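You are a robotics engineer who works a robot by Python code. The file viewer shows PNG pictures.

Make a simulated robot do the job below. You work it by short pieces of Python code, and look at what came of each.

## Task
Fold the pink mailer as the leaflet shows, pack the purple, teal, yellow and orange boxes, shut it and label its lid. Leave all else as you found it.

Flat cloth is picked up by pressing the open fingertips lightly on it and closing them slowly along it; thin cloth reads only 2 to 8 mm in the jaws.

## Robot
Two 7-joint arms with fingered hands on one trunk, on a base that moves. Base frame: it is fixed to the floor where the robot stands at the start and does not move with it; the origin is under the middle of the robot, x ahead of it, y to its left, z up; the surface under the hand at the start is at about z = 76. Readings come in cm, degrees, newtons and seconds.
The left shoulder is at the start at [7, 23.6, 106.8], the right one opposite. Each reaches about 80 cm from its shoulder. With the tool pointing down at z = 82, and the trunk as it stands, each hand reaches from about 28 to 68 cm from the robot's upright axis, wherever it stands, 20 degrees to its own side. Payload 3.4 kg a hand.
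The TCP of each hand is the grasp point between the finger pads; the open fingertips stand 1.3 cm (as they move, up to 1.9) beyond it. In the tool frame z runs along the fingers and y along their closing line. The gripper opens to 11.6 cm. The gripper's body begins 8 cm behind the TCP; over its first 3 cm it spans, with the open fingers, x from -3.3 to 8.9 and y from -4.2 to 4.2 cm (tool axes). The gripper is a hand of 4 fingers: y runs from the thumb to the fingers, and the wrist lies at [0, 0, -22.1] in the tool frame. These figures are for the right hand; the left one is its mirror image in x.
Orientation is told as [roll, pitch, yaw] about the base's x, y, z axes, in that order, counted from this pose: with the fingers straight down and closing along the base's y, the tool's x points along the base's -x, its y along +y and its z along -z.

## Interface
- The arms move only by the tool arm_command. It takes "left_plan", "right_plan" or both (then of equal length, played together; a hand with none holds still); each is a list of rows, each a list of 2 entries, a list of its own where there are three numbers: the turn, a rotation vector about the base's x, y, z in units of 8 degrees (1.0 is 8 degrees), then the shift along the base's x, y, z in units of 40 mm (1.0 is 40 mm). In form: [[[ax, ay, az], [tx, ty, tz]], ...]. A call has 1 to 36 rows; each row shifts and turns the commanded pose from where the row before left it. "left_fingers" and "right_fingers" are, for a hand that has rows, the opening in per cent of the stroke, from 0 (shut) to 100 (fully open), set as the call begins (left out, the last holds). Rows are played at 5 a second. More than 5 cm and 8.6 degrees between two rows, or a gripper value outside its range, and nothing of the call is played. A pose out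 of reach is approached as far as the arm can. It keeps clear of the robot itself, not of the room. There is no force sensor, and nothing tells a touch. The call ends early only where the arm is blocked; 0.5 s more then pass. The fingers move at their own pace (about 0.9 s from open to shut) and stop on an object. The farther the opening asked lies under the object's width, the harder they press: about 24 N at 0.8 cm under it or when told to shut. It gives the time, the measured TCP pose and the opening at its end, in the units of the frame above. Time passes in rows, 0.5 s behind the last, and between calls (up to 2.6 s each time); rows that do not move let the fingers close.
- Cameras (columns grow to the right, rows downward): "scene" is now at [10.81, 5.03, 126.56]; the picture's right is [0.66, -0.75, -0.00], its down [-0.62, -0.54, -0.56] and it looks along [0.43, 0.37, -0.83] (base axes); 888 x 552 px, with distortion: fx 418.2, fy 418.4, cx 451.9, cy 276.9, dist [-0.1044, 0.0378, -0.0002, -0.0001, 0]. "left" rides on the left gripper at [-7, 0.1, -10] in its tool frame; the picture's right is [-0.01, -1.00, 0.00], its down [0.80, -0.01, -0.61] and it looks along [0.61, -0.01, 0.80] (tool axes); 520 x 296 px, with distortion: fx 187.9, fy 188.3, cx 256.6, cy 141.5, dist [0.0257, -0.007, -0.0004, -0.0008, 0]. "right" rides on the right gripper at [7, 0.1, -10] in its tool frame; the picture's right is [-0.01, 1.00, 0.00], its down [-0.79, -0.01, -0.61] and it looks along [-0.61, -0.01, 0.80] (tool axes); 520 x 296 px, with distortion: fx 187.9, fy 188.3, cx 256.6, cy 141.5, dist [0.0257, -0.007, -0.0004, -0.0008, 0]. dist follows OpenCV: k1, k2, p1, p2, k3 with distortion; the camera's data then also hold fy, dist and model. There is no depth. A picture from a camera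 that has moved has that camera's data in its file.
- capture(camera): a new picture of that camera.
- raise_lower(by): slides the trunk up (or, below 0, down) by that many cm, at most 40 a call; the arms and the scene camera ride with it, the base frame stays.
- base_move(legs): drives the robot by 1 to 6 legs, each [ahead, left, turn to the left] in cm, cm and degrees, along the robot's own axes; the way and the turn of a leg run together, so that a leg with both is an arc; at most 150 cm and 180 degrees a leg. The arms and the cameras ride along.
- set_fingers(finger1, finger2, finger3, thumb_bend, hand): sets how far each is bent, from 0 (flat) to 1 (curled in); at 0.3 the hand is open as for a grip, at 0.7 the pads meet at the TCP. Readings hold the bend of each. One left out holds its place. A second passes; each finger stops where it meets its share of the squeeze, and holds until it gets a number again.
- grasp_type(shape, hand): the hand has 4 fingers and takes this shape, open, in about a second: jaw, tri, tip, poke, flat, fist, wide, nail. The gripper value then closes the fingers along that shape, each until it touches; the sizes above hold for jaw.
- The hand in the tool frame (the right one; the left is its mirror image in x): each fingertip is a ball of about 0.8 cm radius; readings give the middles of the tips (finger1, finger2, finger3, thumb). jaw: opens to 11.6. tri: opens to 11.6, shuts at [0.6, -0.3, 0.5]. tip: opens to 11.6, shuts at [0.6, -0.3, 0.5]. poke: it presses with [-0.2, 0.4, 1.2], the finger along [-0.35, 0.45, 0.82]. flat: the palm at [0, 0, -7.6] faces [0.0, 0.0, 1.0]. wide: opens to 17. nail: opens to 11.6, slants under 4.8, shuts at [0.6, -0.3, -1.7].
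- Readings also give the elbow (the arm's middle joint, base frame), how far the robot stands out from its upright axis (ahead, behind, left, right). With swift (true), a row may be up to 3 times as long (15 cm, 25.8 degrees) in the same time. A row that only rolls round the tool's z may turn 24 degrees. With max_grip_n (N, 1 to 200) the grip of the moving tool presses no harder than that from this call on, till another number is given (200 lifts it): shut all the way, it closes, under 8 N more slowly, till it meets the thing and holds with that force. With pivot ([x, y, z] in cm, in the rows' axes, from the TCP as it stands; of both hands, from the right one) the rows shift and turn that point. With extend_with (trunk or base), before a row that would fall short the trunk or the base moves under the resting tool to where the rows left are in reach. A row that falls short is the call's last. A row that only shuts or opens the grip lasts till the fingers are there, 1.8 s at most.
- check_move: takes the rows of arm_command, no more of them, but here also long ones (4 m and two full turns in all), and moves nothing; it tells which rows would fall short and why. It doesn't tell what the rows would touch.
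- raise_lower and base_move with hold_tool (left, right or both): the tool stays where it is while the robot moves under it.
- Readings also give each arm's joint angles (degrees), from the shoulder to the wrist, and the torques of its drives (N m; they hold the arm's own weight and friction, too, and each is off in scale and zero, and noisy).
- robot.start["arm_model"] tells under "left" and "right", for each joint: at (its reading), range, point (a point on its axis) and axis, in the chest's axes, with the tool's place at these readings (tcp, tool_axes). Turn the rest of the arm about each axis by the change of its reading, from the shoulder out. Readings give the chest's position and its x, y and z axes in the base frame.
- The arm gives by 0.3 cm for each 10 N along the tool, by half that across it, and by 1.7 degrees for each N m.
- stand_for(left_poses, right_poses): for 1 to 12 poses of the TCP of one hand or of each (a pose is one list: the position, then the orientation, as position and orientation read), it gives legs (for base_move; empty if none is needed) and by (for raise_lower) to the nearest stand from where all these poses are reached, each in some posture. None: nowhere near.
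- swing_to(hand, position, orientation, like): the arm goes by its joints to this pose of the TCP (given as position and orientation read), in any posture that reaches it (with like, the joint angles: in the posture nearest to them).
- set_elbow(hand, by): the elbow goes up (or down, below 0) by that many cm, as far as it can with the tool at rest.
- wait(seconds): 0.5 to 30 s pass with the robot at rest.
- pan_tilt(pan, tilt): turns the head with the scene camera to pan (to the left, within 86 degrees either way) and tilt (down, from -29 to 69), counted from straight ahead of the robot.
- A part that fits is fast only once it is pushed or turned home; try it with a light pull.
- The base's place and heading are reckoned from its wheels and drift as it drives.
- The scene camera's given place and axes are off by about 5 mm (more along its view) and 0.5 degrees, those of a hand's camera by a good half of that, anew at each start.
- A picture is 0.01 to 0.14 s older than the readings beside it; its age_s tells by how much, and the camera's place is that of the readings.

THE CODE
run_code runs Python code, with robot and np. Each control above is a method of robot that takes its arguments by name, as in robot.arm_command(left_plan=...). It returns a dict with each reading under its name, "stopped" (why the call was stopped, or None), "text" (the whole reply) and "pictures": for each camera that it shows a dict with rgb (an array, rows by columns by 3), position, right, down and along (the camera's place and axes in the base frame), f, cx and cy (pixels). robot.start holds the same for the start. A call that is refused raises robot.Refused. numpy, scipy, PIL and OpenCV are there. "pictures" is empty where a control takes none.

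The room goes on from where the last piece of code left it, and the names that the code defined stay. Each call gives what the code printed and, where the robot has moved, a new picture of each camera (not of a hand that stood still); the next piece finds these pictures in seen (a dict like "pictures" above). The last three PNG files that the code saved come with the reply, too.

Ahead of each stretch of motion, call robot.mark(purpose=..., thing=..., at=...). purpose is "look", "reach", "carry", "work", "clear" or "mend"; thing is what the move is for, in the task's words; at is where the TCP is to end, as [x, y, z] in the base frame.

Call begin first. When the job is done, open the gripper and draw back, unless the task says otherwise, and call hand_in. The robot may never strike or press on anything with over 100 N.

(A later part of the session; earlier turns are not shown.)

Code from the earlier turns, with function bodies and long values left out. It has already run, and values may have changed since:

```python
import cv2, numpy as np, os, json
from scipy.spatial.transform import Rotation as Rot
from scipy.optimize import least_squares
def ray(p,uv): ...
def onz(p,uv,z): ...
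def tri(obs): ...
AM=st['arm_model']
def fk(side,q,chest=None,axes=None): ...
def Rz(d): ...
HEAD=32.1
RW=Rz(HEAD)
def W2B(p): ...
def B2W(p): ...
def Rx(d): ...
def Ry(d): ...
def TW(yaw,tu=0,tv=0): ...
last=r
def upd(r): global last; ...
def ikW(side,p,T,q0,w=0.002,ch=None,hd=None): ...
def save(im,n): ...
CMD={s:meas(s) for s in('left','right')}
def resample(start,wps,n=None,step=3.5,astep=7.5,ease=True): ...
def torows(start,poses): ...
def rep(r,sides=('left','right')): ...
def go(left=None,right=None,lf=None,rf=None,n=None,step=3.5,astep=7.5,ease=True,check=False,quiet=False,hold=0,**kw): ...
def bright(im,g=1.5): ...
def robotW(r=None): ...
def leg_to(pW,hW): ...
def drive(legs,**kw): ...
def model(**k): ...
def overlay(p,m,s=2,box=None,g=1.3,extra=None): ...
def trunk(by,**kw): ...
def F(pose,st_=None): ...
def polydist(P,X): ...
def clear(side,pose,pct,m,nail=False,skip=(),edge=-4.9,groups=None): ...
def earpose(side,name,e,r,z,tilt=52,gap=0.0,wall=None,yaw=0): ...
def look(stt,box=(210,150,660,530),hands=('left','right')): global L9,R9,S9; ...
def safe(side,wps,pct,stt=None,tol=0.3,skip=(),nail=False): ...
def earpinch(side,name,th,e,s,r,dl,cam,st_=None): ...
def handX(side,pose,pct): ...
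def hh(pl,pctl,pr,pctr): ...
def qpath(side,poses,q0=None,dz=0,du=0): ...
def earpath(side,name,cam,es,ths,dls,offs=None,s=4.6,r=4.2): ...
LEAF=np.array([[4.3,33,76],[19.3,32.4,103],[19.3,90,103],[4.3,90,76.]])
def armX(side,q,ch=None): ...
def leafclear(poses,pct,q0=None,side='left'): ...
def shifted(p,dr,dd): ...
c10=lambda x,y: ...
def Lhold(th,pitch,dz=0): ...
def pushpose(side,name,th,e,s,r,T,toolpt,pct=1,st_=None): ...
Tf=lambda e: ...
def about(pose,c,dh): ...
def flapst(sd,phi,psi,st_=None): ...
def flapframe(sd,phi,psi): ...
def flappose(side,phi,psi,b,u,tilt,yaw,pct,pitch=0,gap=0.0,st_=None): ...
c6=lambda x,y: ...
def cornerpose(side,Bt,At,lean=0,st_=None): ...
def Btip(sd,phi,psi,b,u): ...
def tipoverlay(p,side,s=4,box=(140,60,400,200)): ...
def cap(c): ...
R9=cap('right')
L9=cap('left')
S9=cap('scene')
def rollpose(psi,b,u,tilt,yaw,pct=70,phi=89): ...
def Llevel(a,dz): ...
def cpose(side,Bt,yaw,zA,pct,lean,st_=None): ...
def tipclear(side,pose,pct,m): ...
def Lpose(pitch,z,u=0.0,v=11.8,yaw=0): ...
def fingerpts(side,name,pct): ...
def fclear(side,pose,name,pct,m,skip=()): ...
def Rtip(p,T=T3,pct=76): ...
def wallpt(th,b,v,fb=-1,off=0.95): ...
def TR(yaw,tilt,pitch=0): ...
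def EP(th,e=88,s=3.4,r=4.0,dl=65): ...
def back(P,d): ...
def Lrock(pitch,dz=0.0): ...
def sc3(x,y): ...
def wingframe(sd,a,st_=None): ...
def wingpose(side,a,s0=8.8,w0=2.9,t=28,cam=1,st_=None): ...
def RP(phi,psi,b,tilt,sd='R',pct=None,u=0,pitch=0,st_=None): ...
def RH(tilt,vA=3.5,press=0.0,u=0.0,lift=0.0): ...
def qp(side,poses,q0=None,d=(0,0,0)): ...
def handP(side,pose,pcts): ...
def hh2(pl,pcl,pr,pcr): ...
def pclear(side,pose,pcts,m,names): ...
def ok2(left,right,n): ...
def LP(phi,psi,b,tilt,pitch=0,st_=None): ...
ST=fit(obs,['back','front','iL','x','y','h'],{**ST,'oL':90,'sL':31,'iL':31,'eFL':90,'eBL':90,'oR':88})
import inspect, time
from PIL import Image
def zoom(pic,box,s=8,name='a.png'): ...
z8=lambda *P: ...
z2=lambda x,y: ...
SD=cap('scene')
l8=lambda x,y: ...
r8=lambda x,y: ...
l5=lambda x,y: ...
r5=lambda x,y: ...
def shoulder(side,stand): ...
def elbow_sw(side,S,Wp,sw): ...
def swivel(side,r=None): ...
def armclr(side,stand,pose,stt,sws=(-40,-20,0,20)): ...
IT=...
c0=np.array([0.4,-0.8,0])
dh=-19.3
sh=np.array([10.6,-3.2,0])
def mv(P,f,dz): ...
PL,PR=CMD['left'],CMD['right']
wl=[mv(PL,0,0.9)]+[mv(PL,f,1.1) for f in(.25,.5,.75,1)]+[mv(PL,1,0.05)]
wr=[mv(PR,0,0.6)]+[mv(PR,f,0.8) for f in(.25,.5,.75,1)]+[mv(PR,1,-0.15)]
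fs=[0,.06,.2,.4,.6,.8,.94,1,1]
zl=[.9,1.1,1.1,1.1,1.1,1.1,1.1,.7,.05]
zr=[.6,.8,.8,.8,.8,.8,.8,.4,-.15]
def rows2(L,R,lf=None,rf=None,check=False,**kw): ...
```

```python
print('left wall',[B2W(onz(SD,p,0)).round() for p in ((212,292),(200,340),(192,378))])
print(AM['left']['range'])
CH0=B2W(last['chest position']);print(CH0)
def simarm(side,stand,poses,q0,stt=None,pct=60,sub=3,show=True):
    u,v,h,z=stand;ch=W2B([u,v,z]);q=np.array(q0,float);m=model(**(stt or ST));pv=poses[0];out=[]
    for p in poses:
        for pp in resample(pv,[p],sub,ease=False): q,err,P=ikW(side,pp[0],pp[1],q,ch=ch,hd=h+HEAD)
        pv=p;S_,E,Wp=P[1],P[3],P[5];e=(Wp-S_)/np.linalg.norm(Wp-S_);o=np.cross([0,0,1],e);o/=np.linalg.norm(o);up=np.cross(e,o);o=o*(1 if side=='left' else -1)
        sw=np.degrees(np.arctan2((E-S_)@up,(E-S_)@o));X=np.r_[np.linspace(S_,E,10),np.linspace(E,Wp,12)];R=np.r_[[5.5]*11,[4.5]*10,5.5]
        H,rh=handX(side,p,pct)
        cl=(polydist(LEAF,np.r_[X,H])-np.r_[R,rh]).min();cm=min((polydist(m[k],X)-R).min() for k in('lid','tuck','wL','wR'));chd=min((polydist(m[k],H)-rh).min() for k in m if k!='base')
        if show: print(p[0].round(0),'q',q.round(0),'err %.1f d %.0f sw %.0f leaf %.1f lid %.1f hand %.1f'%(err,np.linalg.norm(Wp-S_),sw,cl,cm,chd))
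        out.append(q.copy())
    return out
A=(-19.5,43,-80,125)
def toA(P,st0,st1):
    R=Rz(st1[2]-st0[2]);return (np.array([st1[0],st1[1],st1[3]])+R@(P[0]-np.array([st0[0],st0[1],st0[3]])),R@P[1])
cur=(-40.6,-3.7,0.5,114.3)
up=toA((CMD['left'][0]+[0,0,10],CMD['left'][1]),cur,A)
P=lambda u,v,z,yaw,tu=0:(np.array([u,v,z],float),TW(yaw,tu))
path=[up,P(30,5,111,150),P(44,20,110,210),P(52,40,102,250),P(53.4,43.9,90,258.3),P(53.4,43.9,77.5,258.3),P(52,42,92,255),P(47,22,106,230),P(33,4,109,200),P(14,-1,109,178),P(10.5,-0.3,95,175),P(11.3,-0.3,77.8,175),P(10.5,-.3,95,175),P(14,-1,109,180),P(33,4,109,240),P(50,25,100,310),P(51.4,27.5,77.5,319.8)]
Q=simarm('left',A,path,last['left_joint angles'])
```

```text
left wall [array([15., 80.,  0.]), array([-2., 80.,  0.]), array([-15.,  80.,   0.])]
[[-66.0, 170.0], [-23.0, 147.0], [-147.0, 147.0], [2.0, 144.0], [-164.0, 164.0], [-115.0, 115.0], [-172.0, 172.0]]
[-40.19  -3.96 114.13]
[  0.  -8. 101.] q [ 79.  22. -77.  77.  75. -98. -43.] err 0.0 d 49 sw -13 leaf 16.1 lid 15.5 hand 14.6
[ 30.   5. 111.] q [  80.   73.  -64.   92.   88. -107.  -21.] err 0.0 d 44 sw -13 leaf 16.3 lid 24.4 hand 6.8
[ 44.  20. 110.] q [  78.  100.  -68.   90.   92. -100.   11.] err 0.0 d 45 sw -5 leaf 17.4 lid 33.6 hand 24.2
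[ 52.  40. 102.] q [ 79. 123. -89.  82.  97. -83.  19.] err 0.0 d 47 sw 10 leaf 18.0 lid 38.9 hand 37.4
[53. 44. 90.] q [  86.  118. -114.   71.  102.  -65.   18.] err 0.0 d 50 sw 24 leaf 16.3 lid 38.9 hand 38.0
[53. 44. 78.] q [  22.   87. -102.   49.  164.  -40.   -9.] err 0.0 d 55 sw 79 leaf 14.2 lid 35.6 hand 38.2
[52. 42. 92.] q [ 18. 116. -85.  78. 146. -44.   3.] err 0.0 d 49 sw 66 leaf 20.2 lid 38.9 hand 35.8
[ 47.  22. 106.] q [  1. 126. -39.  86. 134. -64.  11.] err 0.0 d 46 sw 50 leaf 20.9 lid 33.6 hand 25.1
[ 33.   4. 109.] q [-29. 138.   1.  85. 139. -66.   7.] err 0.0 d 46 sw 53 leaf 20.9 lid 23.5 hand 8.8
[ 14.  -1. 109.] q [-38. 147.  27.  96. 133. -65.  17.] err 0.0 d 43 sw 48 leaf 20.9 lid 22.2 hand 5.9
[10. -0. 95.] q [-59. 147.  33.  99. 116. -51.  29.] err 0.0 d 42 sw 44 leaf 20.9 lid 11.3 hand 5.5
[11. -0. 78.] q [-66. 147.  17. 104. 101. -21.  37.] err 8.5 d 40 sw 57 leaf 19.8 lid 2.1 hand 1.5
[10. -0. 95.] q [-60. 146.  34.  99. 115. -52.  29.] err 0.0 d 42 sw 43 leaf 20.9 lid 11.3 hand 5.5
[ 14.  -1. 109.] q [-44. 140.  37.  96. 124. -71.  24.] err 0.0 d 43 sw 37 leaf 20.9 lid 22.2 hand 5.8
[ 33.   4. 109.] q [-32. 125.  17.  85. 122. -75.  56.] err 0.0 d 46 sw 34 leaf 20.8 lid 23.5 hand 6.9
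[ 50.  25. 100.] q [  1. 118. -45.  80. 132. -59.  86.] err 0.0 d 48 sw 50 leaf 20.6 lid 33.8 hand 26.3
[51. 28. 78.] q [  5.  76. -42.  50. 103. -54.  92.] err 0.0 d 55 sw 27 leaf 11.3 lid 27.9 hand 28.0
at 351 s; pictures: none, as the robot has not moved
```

```python
# does the real controller behave like my least-change IK? (last carry)
q0=[62.3,42.3,-82.0,113.3,66.5,-92.0,-6.3]
simarm('left',(-40.19,-3.96,0.8,114.13),[PL,mv(PL,.5,1),mv(PL,1,.5)],q0);print('real',last['left_joint angles'])
q0=[63.3,32.0,-79.9,100.9,67.3,-89.7,-32.6]
simarm('right',(-40.19,-3.96,0.8,114.13),[PR,mv(PR,.5,1),mv(PR,1,.5)],q0);print('real',last['right_joint angles'])
def iksw(side,stand,pose,sw,q0):
    u,v,h,z=stand;ch=W2B([u,v,z]);axes=Rz(h+HEAD).T;lo,hi=np.array(AM[side]['range']).T
    E,d=elbow_sw(side,shoulder(side,stand),pose[0]-22.1*pose[1][:,2],sw);pos=W2B(pose[0]);T=RW@pose[1];Eb=W2B(E)
    def f(q):
        p,R,pts=fk(side,q,ch,axes);return np.r_[p-pos,Rot.from_matrix(R@T.T).as_rotvec()*20,0.05*(pts[3]-Eb)]
    return least_squares(f,np.clip(q0,lo+.01,hi-.01),bounds=(lo,hi)).x
for A in ((-19.5,43,-80,127),(-22,38,-65,123)):
  for sw in(-35,-55):
    print(A,sw)
    path=[P(11.3,-0.3,77.8,175),P(10.5,-.3,95,175),P(14,-1,108,180),P(33,4,108,200),P(47,22,104,230),P(52,42,92,255),P(53.4,43.9,77.5,258.3)]
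    q=iksw('left',A,path[2],sw,[50,30,-50,90,70,-90,-30]);simarm('left',A,path[2:],q);simarm('left',A,path[2::-1],q)
```

```text
[-2. 11. 79.] q [ 62.  43. -82. 114.  66. -91.  -7.] err 0.0 d 36 sw -12 leaf 18.0 lid 17.4 hand 1.4
[ 6.  9. 80.] q [ 67.  34. -82.  96.  69. -91. -25.] err 0.0 d 43 sw -12 leaf 18.2 lid 10.5 hand -0.6
[13.  7. 80.] q [ 70.  21. -82.  72.  70. -88. -45.] err 0.0 d 50 sw -12 leaf 17.8 lid 3.4 hand 1.9
real [70.5, 20.8, -82.1, 72.4, 69.4, -88.3, -44.6]
[  3. -12.  80.] q [ 63.  32. -80. 101.  67. -90. -32.] err 0.0 d 41 sw -16 leaf 39.2 lid 11.3 hand -0.2
[  7. -14.  81.] q [ 64.  32. -78.  95.  68. -90. -29.] err 0.0 d 43 sw -16 leaf 41.1 lid 7.9 hand 1.1
[ 10. -16.  80.] q [ 65.  30. -76.  86.  69. -89. -27.] err 0.0 d 46 sw -16 leaf 42.5 lid 4.6 hand 2.7
real [65.4, 31.2, -77.1, 87.2, 69.0, -88.4, -26.5]
(-19.5, 43, -80, 127) -35
[ 14.  -1. 108.] q [  59.   44.  -44.   97.   70. -115.   30.] err 0.0 d 43 sw -31 leaf 12.2 lid 16.9 hand 5.2
[ 33.   4. 108.] q [  53.   65.  -35.   86.   73. -109.   21.] err 0.0 d 46 sw -25 leaf 14.8 lid 22.3 hand 8.4
[ 47.  22. 104.] q [ 41. 106. -56.  86. 103. -78.  23.] err 0.0 d 46 sw 18 leaf 20.9 lid 32.4 hand 24.3
[52. 42. 92.] q [ 47. 114. -99.  76. 125. -50.  13.] err 0.0 d 49 sw 50 leaf 21.1 lid 40.2 hand 35.8
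[53. 44. 78.] q [ 10.  82. -89.  42. 164. -41. -10.] err 0.0 d 56 sw 78 leaf 14.5 lid 35.7 hand 38.2
[ 14.  -1. 108.] q [  59.   44.  -44.   97.   70. -115.   30.] err 0.0 d 43 sw -31 leaf 12.2 lid 16.9 hand 5.2
[10. -0. 95.] q [ 47.  43. -51.  98.  61. -99.  27.] err 0.0 d 42 sw -28 leaf 7.6 lid 9.8 hand 5.5
[11. -0. 78.] q [ 37.  34. -59.  75.  51. -76.  18.] err 0.0 d 49 sw -26 leaf 2.5 lid 3.5 hand 1.5
(-19.5, 43, -80, 127) -55
[ 14.  -1. 108.] q [  59.   44.  -44.   97.   70. -115.   30.] err 0.0 d 43 sw -31 leaf 12.2 lid 16.9 hand 5.2
[ 33.   4. 108.] q [  53.   65.  -35.   86.   73. -109.   21.] err 0.0 d 46 sw -25 leaf 14.8 lid 22.3 hand 8.4
[ 47.  22. 104.] q [ 41. 106. -56.  86. 103. -78.  23.] err 0.0 d 46 sw 18 leaf 20.9 lid 32.4 hand 24.3
[52. 42. 92.] q [ 47. 114. -99.  76. 125. -50.  13.] err 0.0 d 49 sw 50 leaf 21.1 lid 40.2 hand 35.8
[53. 44. 78.] q [ 10.  82. -89.  42. 164. -41. -10.] err 0.0 d 56 sw 78 leaf 14.5 lid 35.7 hand 38.2
[ 14.  -1. 108.] q [  59.   44.  -44.   97.   70. -115.   30.] err 0.0 d 43 sw -31 leaf 12.2 lid 16.9 hand 5.2
[10. -0. 95.] q [ 47.  43. -51.  98.  61. -99.  27.] err 0.0 d 42 sw -28 leaf 7.6 lid 9.8 hand 5.5
[11. -0. 78.] q [ 37.  34. -59.  75.  51. -76.  18.] err 0.0 d 49 sw -26 leaf 2.5 lid 3.5 hand 1.5
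(-22, 38, -65, 123) -35
[ 14.  -1. 108.] q [  74.   32.  -56.   90.   75. -115.   26.] err 0.0 d 45 sw -27 leaf 11.0 lid 17.1 hand 5.2
[ 33.   4. 108.] q [  75.   49.  -52.   75.   72. -112.   15.] err 0.0 d 49 sw -27 leaf 12.0 lid 21.4 hand 8.4
[ 47.  22. 104.] q [  60.   79.  -49.   76.   82. -100.   19.] err 0.0 d 49 sw -13 leaf 13.3 lid 32.4 hand 24.3
[52. 42. 92.] q [ 47. 101. -75.  70. 108. -67.  16.] err 0.0 d 51 sw 27 leaf 16.0 lid 39.6 hand 35.8
[53. 44. 78.] q [ 35.  77. -82.  38. 124. -54.   2.] err 0.0 d 56 sw 42 leaf 9.4 lid 35.5 hand 38.2
[ 14.  -1. 108.] q [  74.   32.  -56.   90.   75. -115.   26.] err 0.0 d 45 sw -27 leaf 11.0 lid 17.1 hand 5.2
[10. -0. 95.] q [  61.   33.  -63.   95.   67. -101.   24.] err 0.0 d 43 sw -25 leaf 5.8 lid 9.8 hand 5.5
[11. -0. 78.] q [ 49.  28. -72.  77.  56. -79.  16.] err 0.0 d 49 sw -23 leaf 0.5 lid 3.8 hand 1.5
(-22, 38, -65, 123) -55
[ 14.  -1. 108.] q [  74.   32.  -56.   90.   75. -115.   26.] err 0.0 d 45 sw -27 leaf 11.0 lid 17.1 hand 5.2
[ 33.   4. 108.] q [  75.   49.  -52.   75.   72. -112.   15.] err 0.0 d 49 sw -27 leaf 12.0 lid 21.4 hand 8.4
[ 47.  22. 104.] q [  60.   79.  -49.   76.   82. -100.   19.] err 0.0 d 49 sw -13 leaf 13.3 lid 32.4 hand 24.3
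[52. 42. 92.] q [ 47. 101. -75.  70. 108. -67.  16.] err 0.0 d 51 sw 27 leaf 16.0 lid 39.6 hand 35.8
[53. 44. 78.] q [ 35.  77. -82.  38. 124. -54.   2.] err 0.0 d 56 sw 42 leaf 9.4 lid 35.5 hand 38.2
[ 14.  -1. 108.] q [  74.   32.  -56.   90.   75. -115.   26.] err 0.0 d 45 sw -27 leaf 11.0 lid 17.1 hand 5.2
[10. -0. 95.] q [  61.   33.  -63.   95.   67. -101.   24.] err 0.0 d 43 sw -25 leaf 5.8 lid 9.8 hand 5.5
[11. -0. 78.] q [ 49.  28. -72.  77.  56. -79.  16.] err 0.0 d 49 sw -23 leaf 0.5 lid 3.8 hand 1.5
at 351 s; pictures: none, as the robot has not moved
```

```python
def simarm2(side,stand,poses,q0,stt=None,pct=60,step=6,astep=15):
    u,v,h,z=stand;ch=W2B([u,v,z]);q=np.array(q0,float);m=model(**(stt or ST));lo,hi=np.array(AM[side]['range']).T
    seq=[poses[0]]+resample(poses[0],poses[1:],resample(poses[0],poses[1:],None,step,astep,False),ease=False)
    res=dict(err=0,leaf=99,lid=99,marg=99,dq=0,q2=0,q4=200);qs=[]
    for p in seq:
        qn,err,P_=ikW(side,p[0],p[1],q,ch=ch,hd=h+HEAD)
        if qs: res['dq']=max(res['dq'],np.abs(qn-q).max())
        q=qn;qs.append(q.copy());X=np.r_[np.linspace(P_[1],P_[3],8),np.linspace(P_[3],P_[5],10)];R=np.r_[[5.5]*9,[4.5]*8,5.5]
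        res['err']=max(res['err'],err);res['leaf']=min(res['leaf'],(polydist(LEAF,X)-R).min());res['lid']=min(res['lid'],min((polydist(m[k],X)-R).min() for k in('lid','tuck','wL','wR')))
        res['marg']=min(res['marg'],np.minimum(q-lo,hi-q).min());res['q2']=max(res['q2'],q[1]);res['q4']=min(res['q4'],q[3])
    return {k:round(float(x),1) for k,x in res.items()},qs
def GT(yaw,roll=0,lean=0):
    "left hand, camera side at yaw; roll: fingers point along tool -y side, lean about the closing axis"
    return Rz(yaw-180)@Rx(-roll)@Ry(-lean)@TW(180)
def cyc(k,dv,zd,roll,lean):
    c,yw=IT[k][0],IT[k][1]+270;g=(np.r_[c,77.5],GT(yw,roll,lean));d=F((np.array([0,dv,zd]),GT(180,roll,lean)))
    a=(d[0]+[-.8,0,17],d[1]);b=(np.array([15,0,107.5]),GT(180+.15*(yw-180),15,0));c1=(np.array([32,5,108.]),GT(180+.45*(yw-180),12,5));g1=(g[0]+[-2,-3,16],GT(180+.95*(yw-180),roll,lean));g2=(g[0]+[0,0,6],g[1])
    return [d,a,b,c1,g1,g2,g]
import itertools
t0=time.time()
for h,u in((-55,-23.5),(-65,-22),(-75,-20.2)):
  for vs,z in((36,123),(41,123),(36,126)):
    v=vs-(Rz(h)@[7,23.7,0])[1];A=(u,v,h,z)
    for sw in(-15,):
        p1,p2,p3=cyc('purple',3.7,77.8,4,0),cyc('teal',-3.7,77.8,3,5),cyc('yellow',3.7,79.6,3,5)
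        q=iksw('left',A,p1[2],sw,[70,30,-56,90,75,-100,20]);out=[]
        for seq in(p1[2:]+p1[-2::-1],p1[:3]+p2[3:]+p2[-2::-1],p2[:3]+p3[3:]+p3[-2::-1]):
            r_,qs=simarm2('left',A,seq,q);q=qs[-1];out.append(r_)
        print(np.round(A,1),sw);[print('    ',o) for o in out]
print(time.time()-t0)
```

```text
[-23.5  28.1 -55.  123. ] -15
     {'err': 0.0, 'leaf': 1.6, 'lid': 3.6, 'marg': 13.5, 'dq': 24.0, 'q2': 98.9, 'q4': 20.1}
     {'err': 0.0, 'leaf': 1.6, 'lid': 3.6, 'marg': 7.7, 'dq': 23.5, 'q2': 72.0, 'q4': 22.2}
     {'err': 0.0, 'leaf': 2.8, 'lid': 4.4, 'marg': 13.2, 'dq': 16.6, 'q2': 118.2, 'q4': 56.3}
[-23.5  33.1 -55.  123. ] -15
     {'err': 0.0, 'leaf': 1.5, 'lid': 4.0, 'marg': 14.8, 'dq': 18.9, 'q2': 91.7, 'q4': 28.6}
     {'err': 0.6, 'leaf': 1.5, 'lid': 4.0, 'marg': 9.3, 'dq': 30.1, 'q2': 62.6, 'q4': 11.4}
     {'err': 0.0, 'leaf': 2.9, 'lid': 5.5, 'marg': 14.3, 'dq': 13.7, 'q2': 113.6, 'q4': 56.3}
[-23.5  28.1 -55.  126. ] -15
     {'err': 0.8, 'leaf': 3.0, 'lid': 3.9, 'marg': 9.4, 'dq': 24.7, 'q2': 97.3, 'q4': 11.4}
     {'err': 0.6, 'leaf': 3.0, 'lid': 3.9, 'marg': 9.4, 'dq': 33.3, 'q2': 70.9, 'q4': 11.4}
     {'err': 0.0, 'leaf': 3.1, 'lid': 5.1, 'marg': 15.2, 'dq': 20.5, 'q2': 116.3, 'q4': 48.8}
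[-22.   32.3 -65.  123. ] -15
     {'err': 0.0, 'leaf': 2.6, 'lid': 3.1, 'marg': 12.5, 'dq': 19.1, 'q2': 113.4, 'q4': 44.8}
     {'err': 0.0, 'leaf': 2.6, 'lid': 3.1, 'marg': 6.1, 'dq': 13.6, 'q2': 86.2, 'q4': 45.4}
     {'err': 0.0, 'leaf': 5.7, 'lid': 3.4, 'marg': 7.4, 'dq': 19.7, 'q2': 131.3, 'q4': 66.3}
[-22.   37.3 -65.  123. ] -15
     {'err': 0.0, 'leaf': 2.3, 'lid': 3.6, 'marg': 13.5, 'dq': 13.5, 'q2': 106.0, 'q4': 48.1}
     {'err': 0.0, 'leaf': 2.3, 'lid': 3.6, 'marg': 7.6, 'dq': 16.0, 'q2': 76.3, 'q4': 36.1}
     {'err': 0.0, 'leaf': 4.7, 'lid': 4.8, 'marg': 13.1, 'dq': 16.7, 'q2': 126.9, 'q4': 58.0}
[-22.   32.3 -65.  126. ] -15
     {'err': 0.0, 'leaf': 2.7, 'lid': 3.5, 'marg': 13.5, 'dq': 18.8, 'q2': 112.0, 'q4': 34.0}
     {'err': 0.0, 'leaf': 2.7, 'lid': 3.5, 'marg': 8.5, 'dq': 18.4, 'q2': 84.5, 'q4': 35.7}
     {'err': 0.0, 'leaf': 3.3, 'lid': 4.3, 'marg': 0.0, 'dq': 30.5, 'q2': 127.9, 'q4': 60.1}
[-20.2  36.6 -75.  123. ] -15
     {'err': 0.0, 'leaf': 4.4, 'lid': 2.5, 'marg': 0.0, 'dq': 28.5, 'q2': 124.9, 'q4': 55.9}
     {'err': 0.0, 'leaf': 4.4, 'lid': 2.5, 'marg': 8.3, 'dq': 12.5, 'q2': 99.9, 'q4': 56.3}
     {'err': 0.0, 'leaf': 7.4, 'lid': 2.5, 'marg': 2.2, 'dq': 13.4, 'q2': 144.8, 'q4': 73.4}
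[-20.2  41.6 -75.  123. ] -15
     {'err': 0.0, 'leaf': 3.6, 'lid': 3.1, 'marg': 13.7, 'dq': 22.6, 'q2': 118.1, 'q4': 58.6}
     {'err': 0.0, 'leaf': 3.6, 'lid': 3.1, 'marg': 7.5, 'dq': 14.3, 'q2': 89.9, 'q4': 49.5}
     {'err': 0.0, 'leaf': 6.2, 'lid': 4.2, 'marg': 7.0, 'dq': 14.3, 'q2': 140.0, 'q4': 58.8}
[-20.2  36.6 -75.  126. ] -15
     {'err': 8.1, 'leaf': 14.3, 'lid': 1.7, 'marg': 0.0, 'dq': 72.3, 'q2': 147.0, 'q4': 48.1}
     {'err': 11.7, 'leaf': 11.3, 'lid': 1.7, 'marg': 0.0, 'dq': 16.9, 'q2': 147.0, 'q4': 49.2}
     {'err': 11.7, 'leaf': 0.5, 'lid': 2.3, 'marg': 0.0, 'dq': 18.3, 'q2': 147.0, 'q4': 67.7}
62.090747594833374
at 351 s; pictures: none, as the robot has not moved
```

```python
A=(-22,37.3,-65,123)
p0,h0=robotW();cur=(p0[0],p0[1],h0,123.0)
p1=cyc('purple',3.7,77.8,4,0)
c1=(np.array([32,5,111.]),p1[3][1]);Ltr=toA(c1,A,cur);print(Ltr[0])
dz=123-last['chest position'][2]
L0=(CMD['left'][0]+[0,0,dz],CMD['left'][1]);R0=(CMD['right'][0]+[0,0,dz],CMD['right'][1])
Lm=(np.array([9,14,102.]),GT(200,8,0));Rtr=(np.array([-2,-40,99.]),TW(-10,15));Rm=(np.array([6,-22,94.]),TW(-8,5))
r_,qs=simarm2('left',cur,[L0,Lm,Ltr],last['left_joint angles']);print(r_,qs[-1].round())
print(simarm2('right',cur,[R0,Rm,Rtr],last['right_joint angles'])[0])
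q=simarm('left',A,[c1]+p1[4:]+p1[-2::-1],qs[-1])
for p in resample(L0,[Lm,Ltr],10,ease=False):
    H,rh=handX('left',p,70);print(round((polydist(LEAF,H)-rh).min(),1),min(v[0] for v in clear('left',p,70,model(**ST)).values()),end=' | ')
```

```text
[ 11.17  32.05 111.  ]
{'err': 0.0, 'leaf': 20.7, 'lid': 5.9, 'marg': 9.9, 'dq': 14.6, 'q2': 60.1, 'q4': 71.1} [  81.   60.  -62.   95.   75. -105.   40.]
{'err': 0.0, 'leaf': 44.2, 'lid': 7.2, 'marg': 12.2, 'dq': 16.0, 'q2': 98.1, 'q4': 84.8}
[ 32.   5. 111.] q [  81.   60.  -62.   95.   75. -105.   40.] err 0.0 d 43 sw -17 leaf 13.9 lid 23.5 hand 8.0
[51. 41. 94.] q [ 68. 105. -89.  78.  99. -68.  21.] err 0.0 d 48 sw 19 leaf 15.8 lid 39.1 hand 34.5
[53. 44. 84.] q [  62.   93. -104.   60.  115.  -51.   12.] err 0.0 d 53 sw 39 leaf 13.8 lid 38.5 hand 37.3
[53. 44. 78.] q [  52.   82. -109.   47.  132.  -44.    3.] err 0.0 d 55 sw 52 leaf 11.2 lid 36.3 hand 37.8
[53. 44. 84.] q [  59.   93. -102.   60.  115.  -51.   12.] err 0.0 d 53 sw 39 leaf 13.8 lid 38.5 hand 37.3
[51. 41. 94.] q [ 64. 105. -86.  78. 100. -67.  21.] err 0.0 d 48 sw 21 leaf 16.1 lid 39.1 hand 34.5
[ 32.   5. 108.] q [ 84.  63. -71.  97.  77. -98.  42.] err 0.0 d 43 sw -10 leaf 14.2 lid 20.6 hand 6.6
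[ 15.   0. 108.] q [ 83.  51. -71. 110.  80. -93.  44.] err 0.0 d 38 sw -11 leaf 13.6 lid 20.1 hand 4.3
[11. -0. 95.] q [ 73.  40. -81. 101.  76. -87.  29.] err 0.0 d 41 sw -9 leaf 10.0 lid 10.7 hand 5.4
[11. -0. 78.] q [ 59.  34. -89.  83.  64. -68.  24.] err 0.0 d 47 sw -7 leaf 4.2 lid 3.4 hand 1.2
17.1 5.8 | 15.3 7.3 | 14.5 9.5 | 13.2 10.6 | 12.5 12.1 | 12.0 13.9 | 9.3 15.8 | 7.5 18.3 | 7.4 21.3 | 8.2 24.6 |
at 351 s; pictures: none, as the robot has not moved
```

```python
robot.mark(purpose='clear',thing='pink mailer',at=W2B(L0[0]).tolist())
r=trunk(float(dz));print(r['stopped'],r['chest position'])
Rtr=(np.array([2,-37,97.]),TW(-10,15))
robot.mark(purpose='reach',thing='purple box',at=W2B(Ltr[0]).tolist())
n=max(resample(CMD['left'],[Lm,Ltr],None,4,8),resample(CMD['right'],[Rm,Rtr],None,4,8));print(n)
if ok2([Lm,Ltr],[Rm,Rtr],n): r=go(left=[Lm,Ltr],right=[Rm,Rtr],lf=72,rf=50,n=n)
print(swivel('left'),leg_to(A[:2],A[2]),r['stands out'])
look(ST,box=(250,100,700,480))
```

```text
None [-11.52, 1.94, 122.98]
16
every row is in reach
left pos [ 11.26  32.14 111.02] err [0.08 0.09 0.02] aerr 0.4 open 8.46 bend [0.42, 0.41, 0.41, 0.41] 
   q [81.8, 60.2, -62.5, 95.3, 75.5, -105.2, 40.6] tq [13.34, 0.31, 5.11, 0.86, -0.07, -0.02, -0.07] elbow [-18.  42. 122.]
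right pos [  2.1  -37.11  96.96] err [ 0.1  -0.11 -0.04] aerr 0.2 open 5.69 bend [0.51, 0.5, 0.5, 0.49] 
   q [59.0, 86.5, -67.6, 126.3, 73.5, -72.9, -37.5] tq [6.52, 4.38, 5.86, 0.31, -0.01, 0.13, -0.05] elbow [-29. -55. 122.]
-16.3 [-6.47970441768262, 47.127008312872626, -65.5] [58.8, 26.3, 53.2, 57.3]
at 356 s; pictures: scene, right, left, a.png, b.png
```

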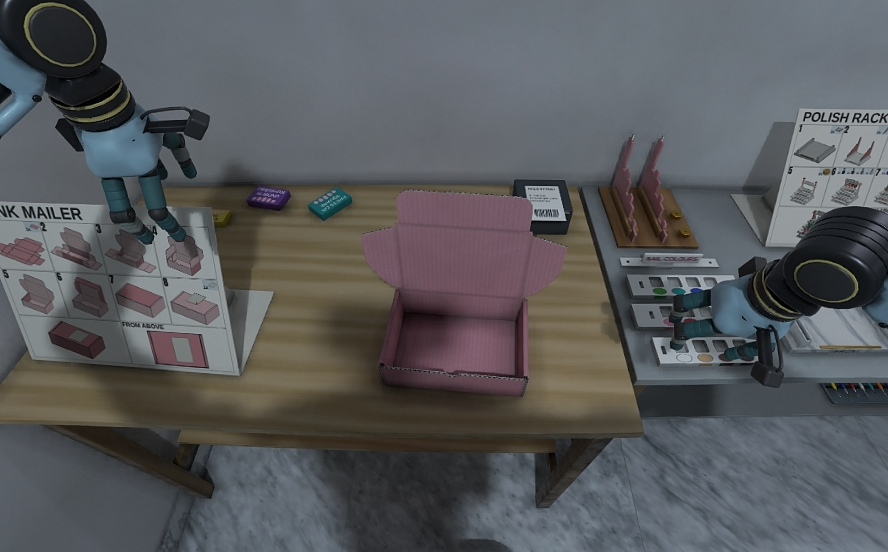

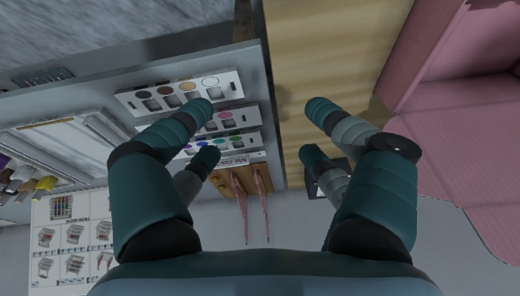

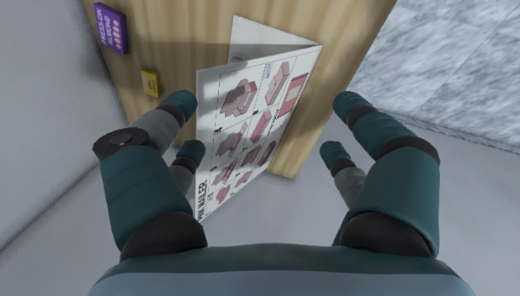

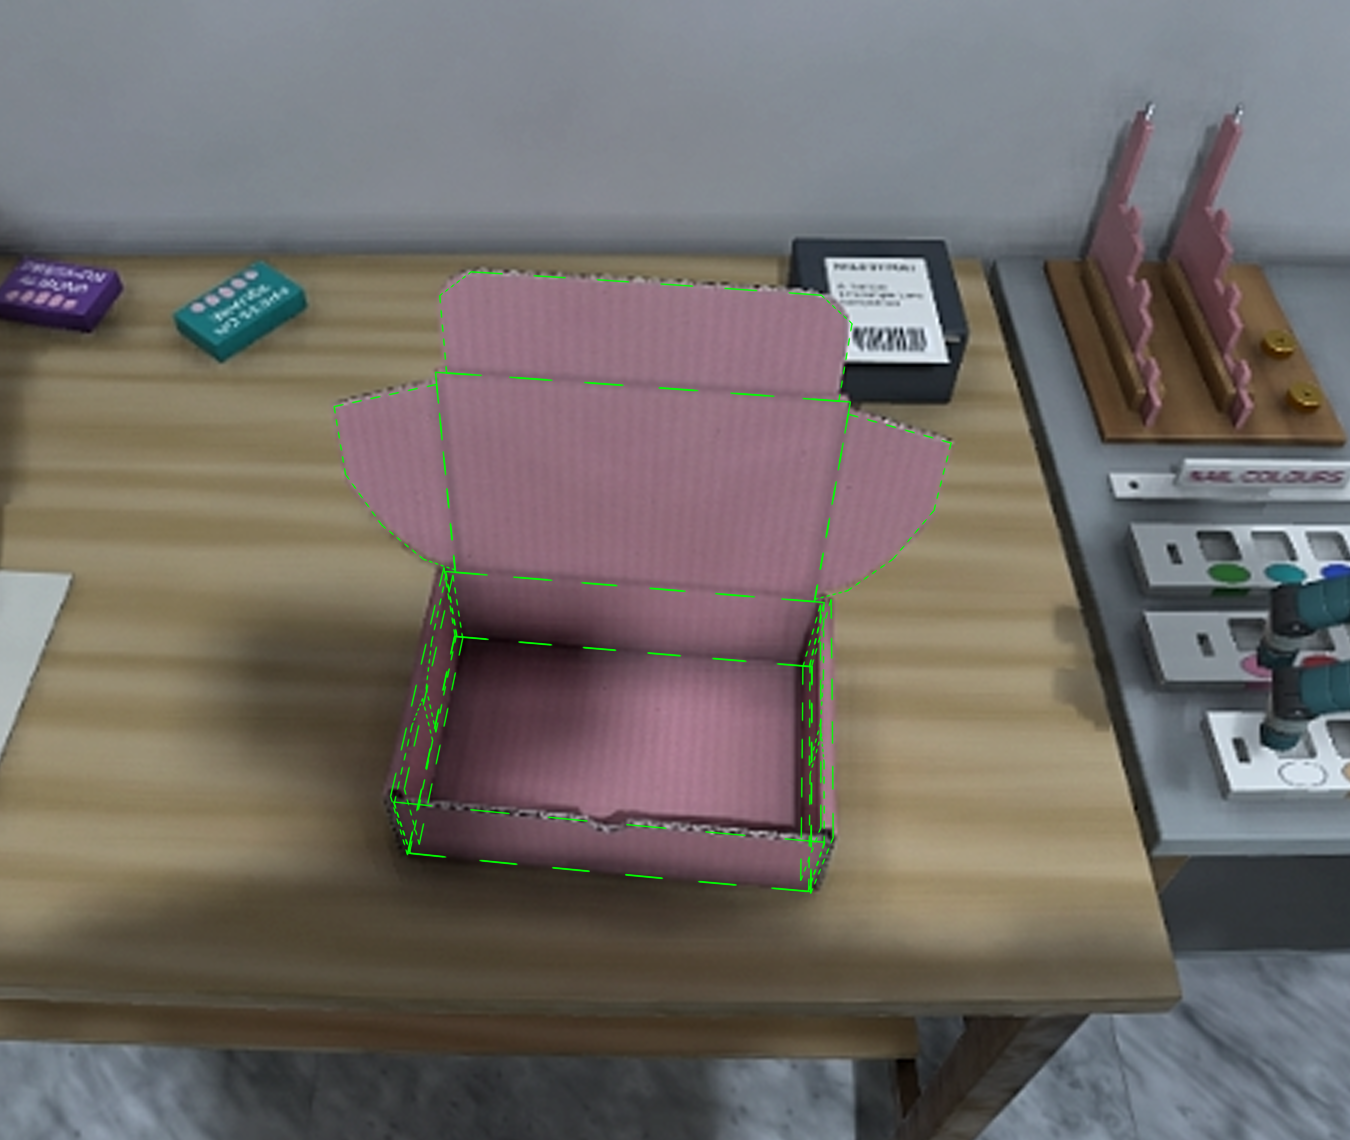

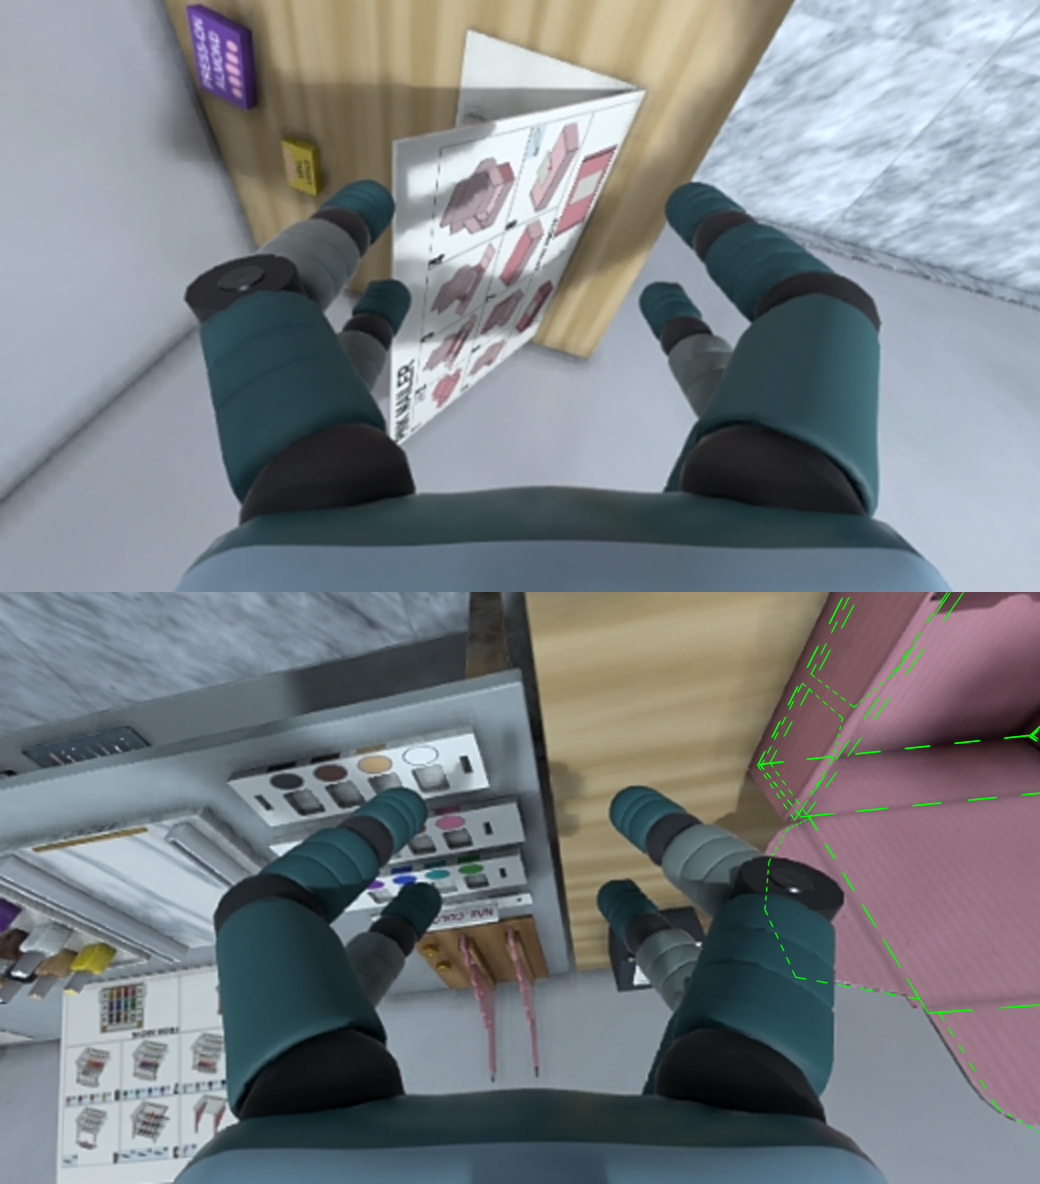

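```python
SREF,LREF=S9,L9
X=tri([(S9,(211.5,207)),(L9,(197.5,70.3))]) if 'obs' in inspect.getsource(tri).split('\n')[0] else None
print(X)
print('top-left',B2W(onz(L9,(198,223),103)),'top right',B2W(onz(L9,(197.5,70.3),103)),B2W(onz(S9,(211.5,207),103)))
print('foot',B2W(onz(L9,(234,15),76.2)),B2W(onz(S9,(273,291),76.2)),B2W(onz(L9,(322,45),76.2)),B2W(onz(S9,(239,375),76.2)))
for z in(18,20,22,25,28): print(z,B2W(onz(S9,(555,451),z)).round(1),B2W(onz(SD,(558,290),z)).round(1),B2W(onz(S9,(178,444),z)).round(1),B2W(onz(SD,(175,286),z)).round(1))
```

```text
(array([ 32.41,  56.56, 103.46]), [np.float64(0.7299316428423057), np.float64(1.1699829024096078)])
top-left [ 20.15  71.93 103.  ] top right [ 19.45  33.25 103.  ] [ 19.72  33.64 103.  ]
foot [23.62 33.54 76.2 ] [24.33 34.15 76.2 ] [ 4.58 34.37 76.2 ] [ 5.16 35.03 76.2 ]
18 [ 10.8 -33.7  18. ] [ 11.  -34.2  18. ] [ 9.5 80.4 18. ] [10.4 80.8 18. ]
20 [ 10.2 -33.2  20. ] [ 10.3 -33.6  20. ] [ 9. 79. 20.] [ 9.7 79.3 20. ]
22 [  9.5 -32.7  22. ] [  9.6 -33.1  22. ] [ 8.4 77.7 22. ] [ 9.  77.9 22. ]
25 [  8.6 -32.   25. ] [  8.5 -32.3  25. ] [ 7.5 75.7 25. ] [ 7.9 75.6 25. ]
28 [  7.7 -31.3  28. ] [  7.5 -31.5  28. ] [ 6.6 73.7 28. ] [ 6.9 73.4 28. ]
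at 356 s; pictures: none, as the robot has not moved
```

```python
LEAF=np.array([[4.6,34.2,76],[19.5,33.2,103.3],[20.1,72,103.3],[5,73,76.]])
robot.mark(purpose='reach',thing='purple box',at=W2B(c1[0]).tolist())
r=drive([leg_to(A[:2],A[2])]);print(r['stopped'],robotW(),B2W(r['chest position']))
r=upd(robot.pan_tilt(pan=52,tilt=48))
rep(last)
look(ST,box=(100,60,800,500))
```

```text
None (array([-22.25,  37.54]), -64.4) [-22.03  37.47 123.12]
left pos [ 32.16   5.57 111.13] err [ 0.08 -0.24  0.13] aerr 0.7 open 8.46 bend [0.42, 0.41, 0.41, 0.41] 
   q [81.8, 60.1, -62.4, 95.3, 75.6, -105.2, 40.5] tq [12.79, 0.82, 4.99, 1.06, -0.13, 0.04, -0.06] elbow [ 29.  37. 122.]
right pos [-34.5  -14.78  96.94] err [-0.16  0.4  -0.06] aerr 0.5 open 5.69 bend [0.51, 0.5, 0.5, 0.49] 
   q [58.9, 86.5, -67.6, 126.3, 73.4, -72.9, -37.4] tq [6.14, 3.81, 5.57, 0.36, -0.09, 0.17, -0.02] elbow [-63.   6. 122.]
at 362 s; pictures: scene, right, left, b.png
```

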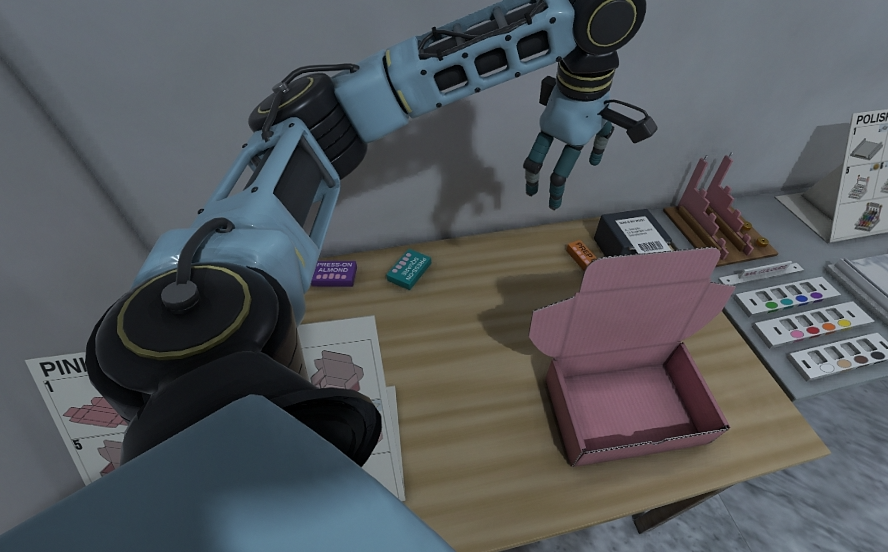

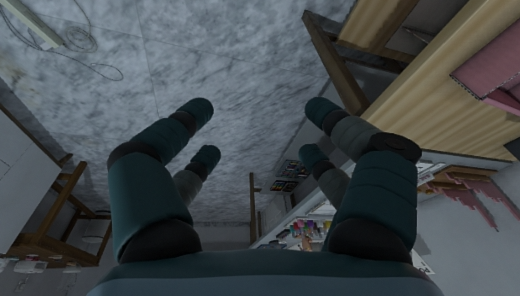

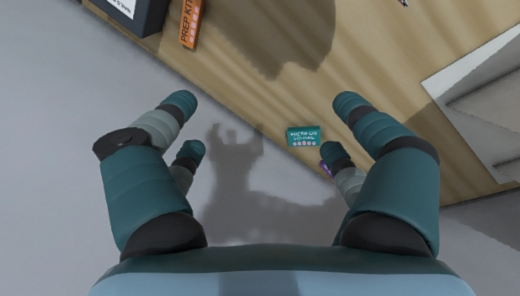

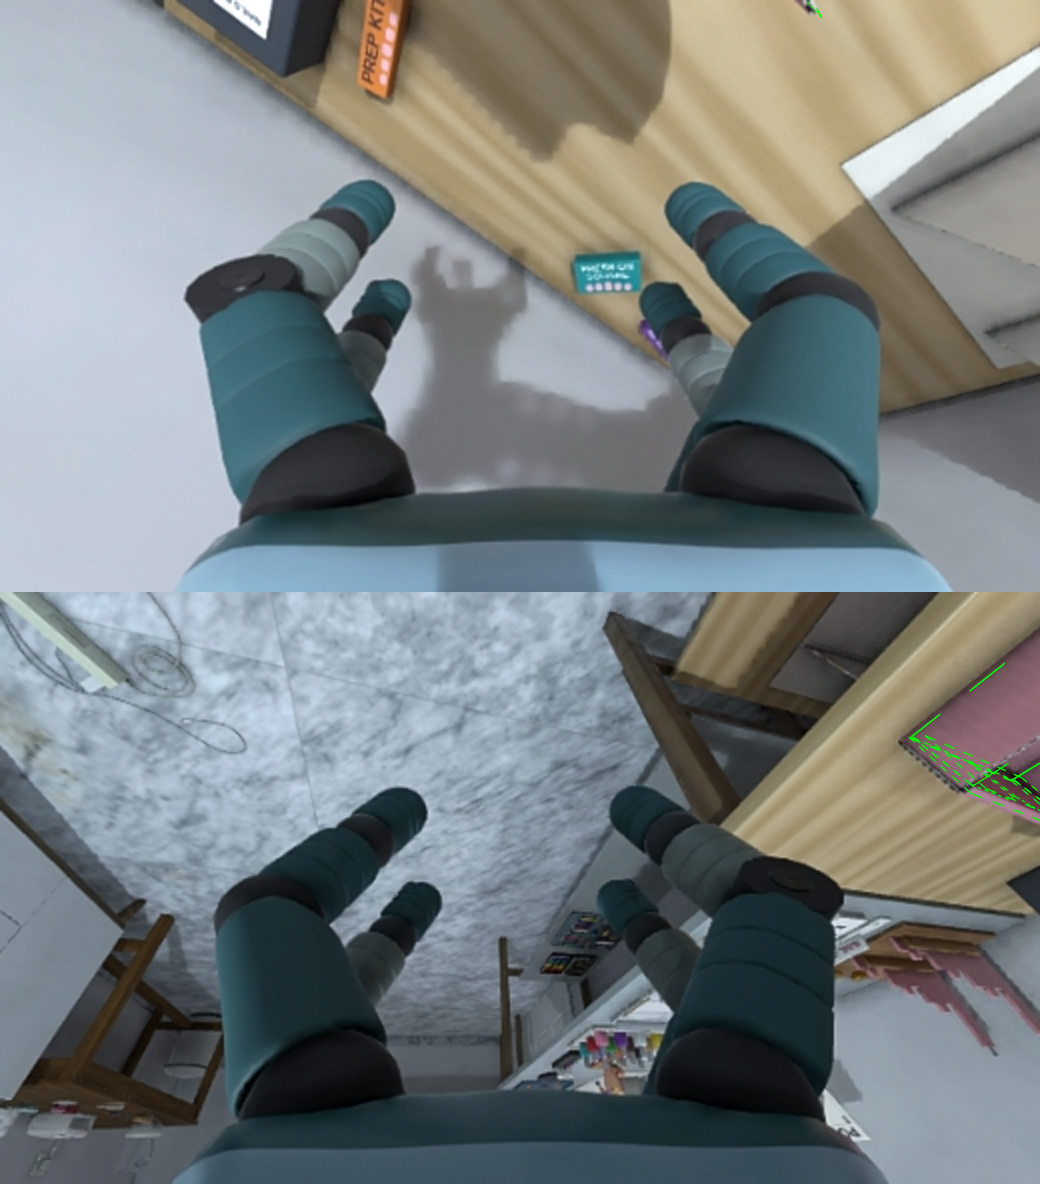

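```python
SA=S9;LA=L9
def ray2(p,uv):
    d=ray(p,uv)[0]@RW;return B2W(p['position'])[:2],d[:2]/np.linalg.norm(d[:2])
obs=[ray2(SA,(3,48)),ray2(SA,(75,140)),ray2(SA,(140,222)),ray2(LREF,(2,250)),ray2(LREF,(50,207)),ray2(LREF,(92,168))]
for o in obs: print(o[0].round(1),np.degrees(np.arctan2(o[1][1],o[1][0])).round(1))
zoom(SA,(290,225,450,305),8,'a.png')
save(overlay(SA,model(**ST),3,(500,220,780,490)),'b.png')
zoom(SA,(0,0,200,260),4,'c.png')
```

```text
[-11.9  31.2] 33.7
[-11.9  31.2] 33.7
[-11.9  31.2] 33.1
[11.5 24. ] 50.0
[11.5 24. ] 50.1
[11.5 24. ] 49.9
at 362 s; pictures: a.png, b.png, c.png
```

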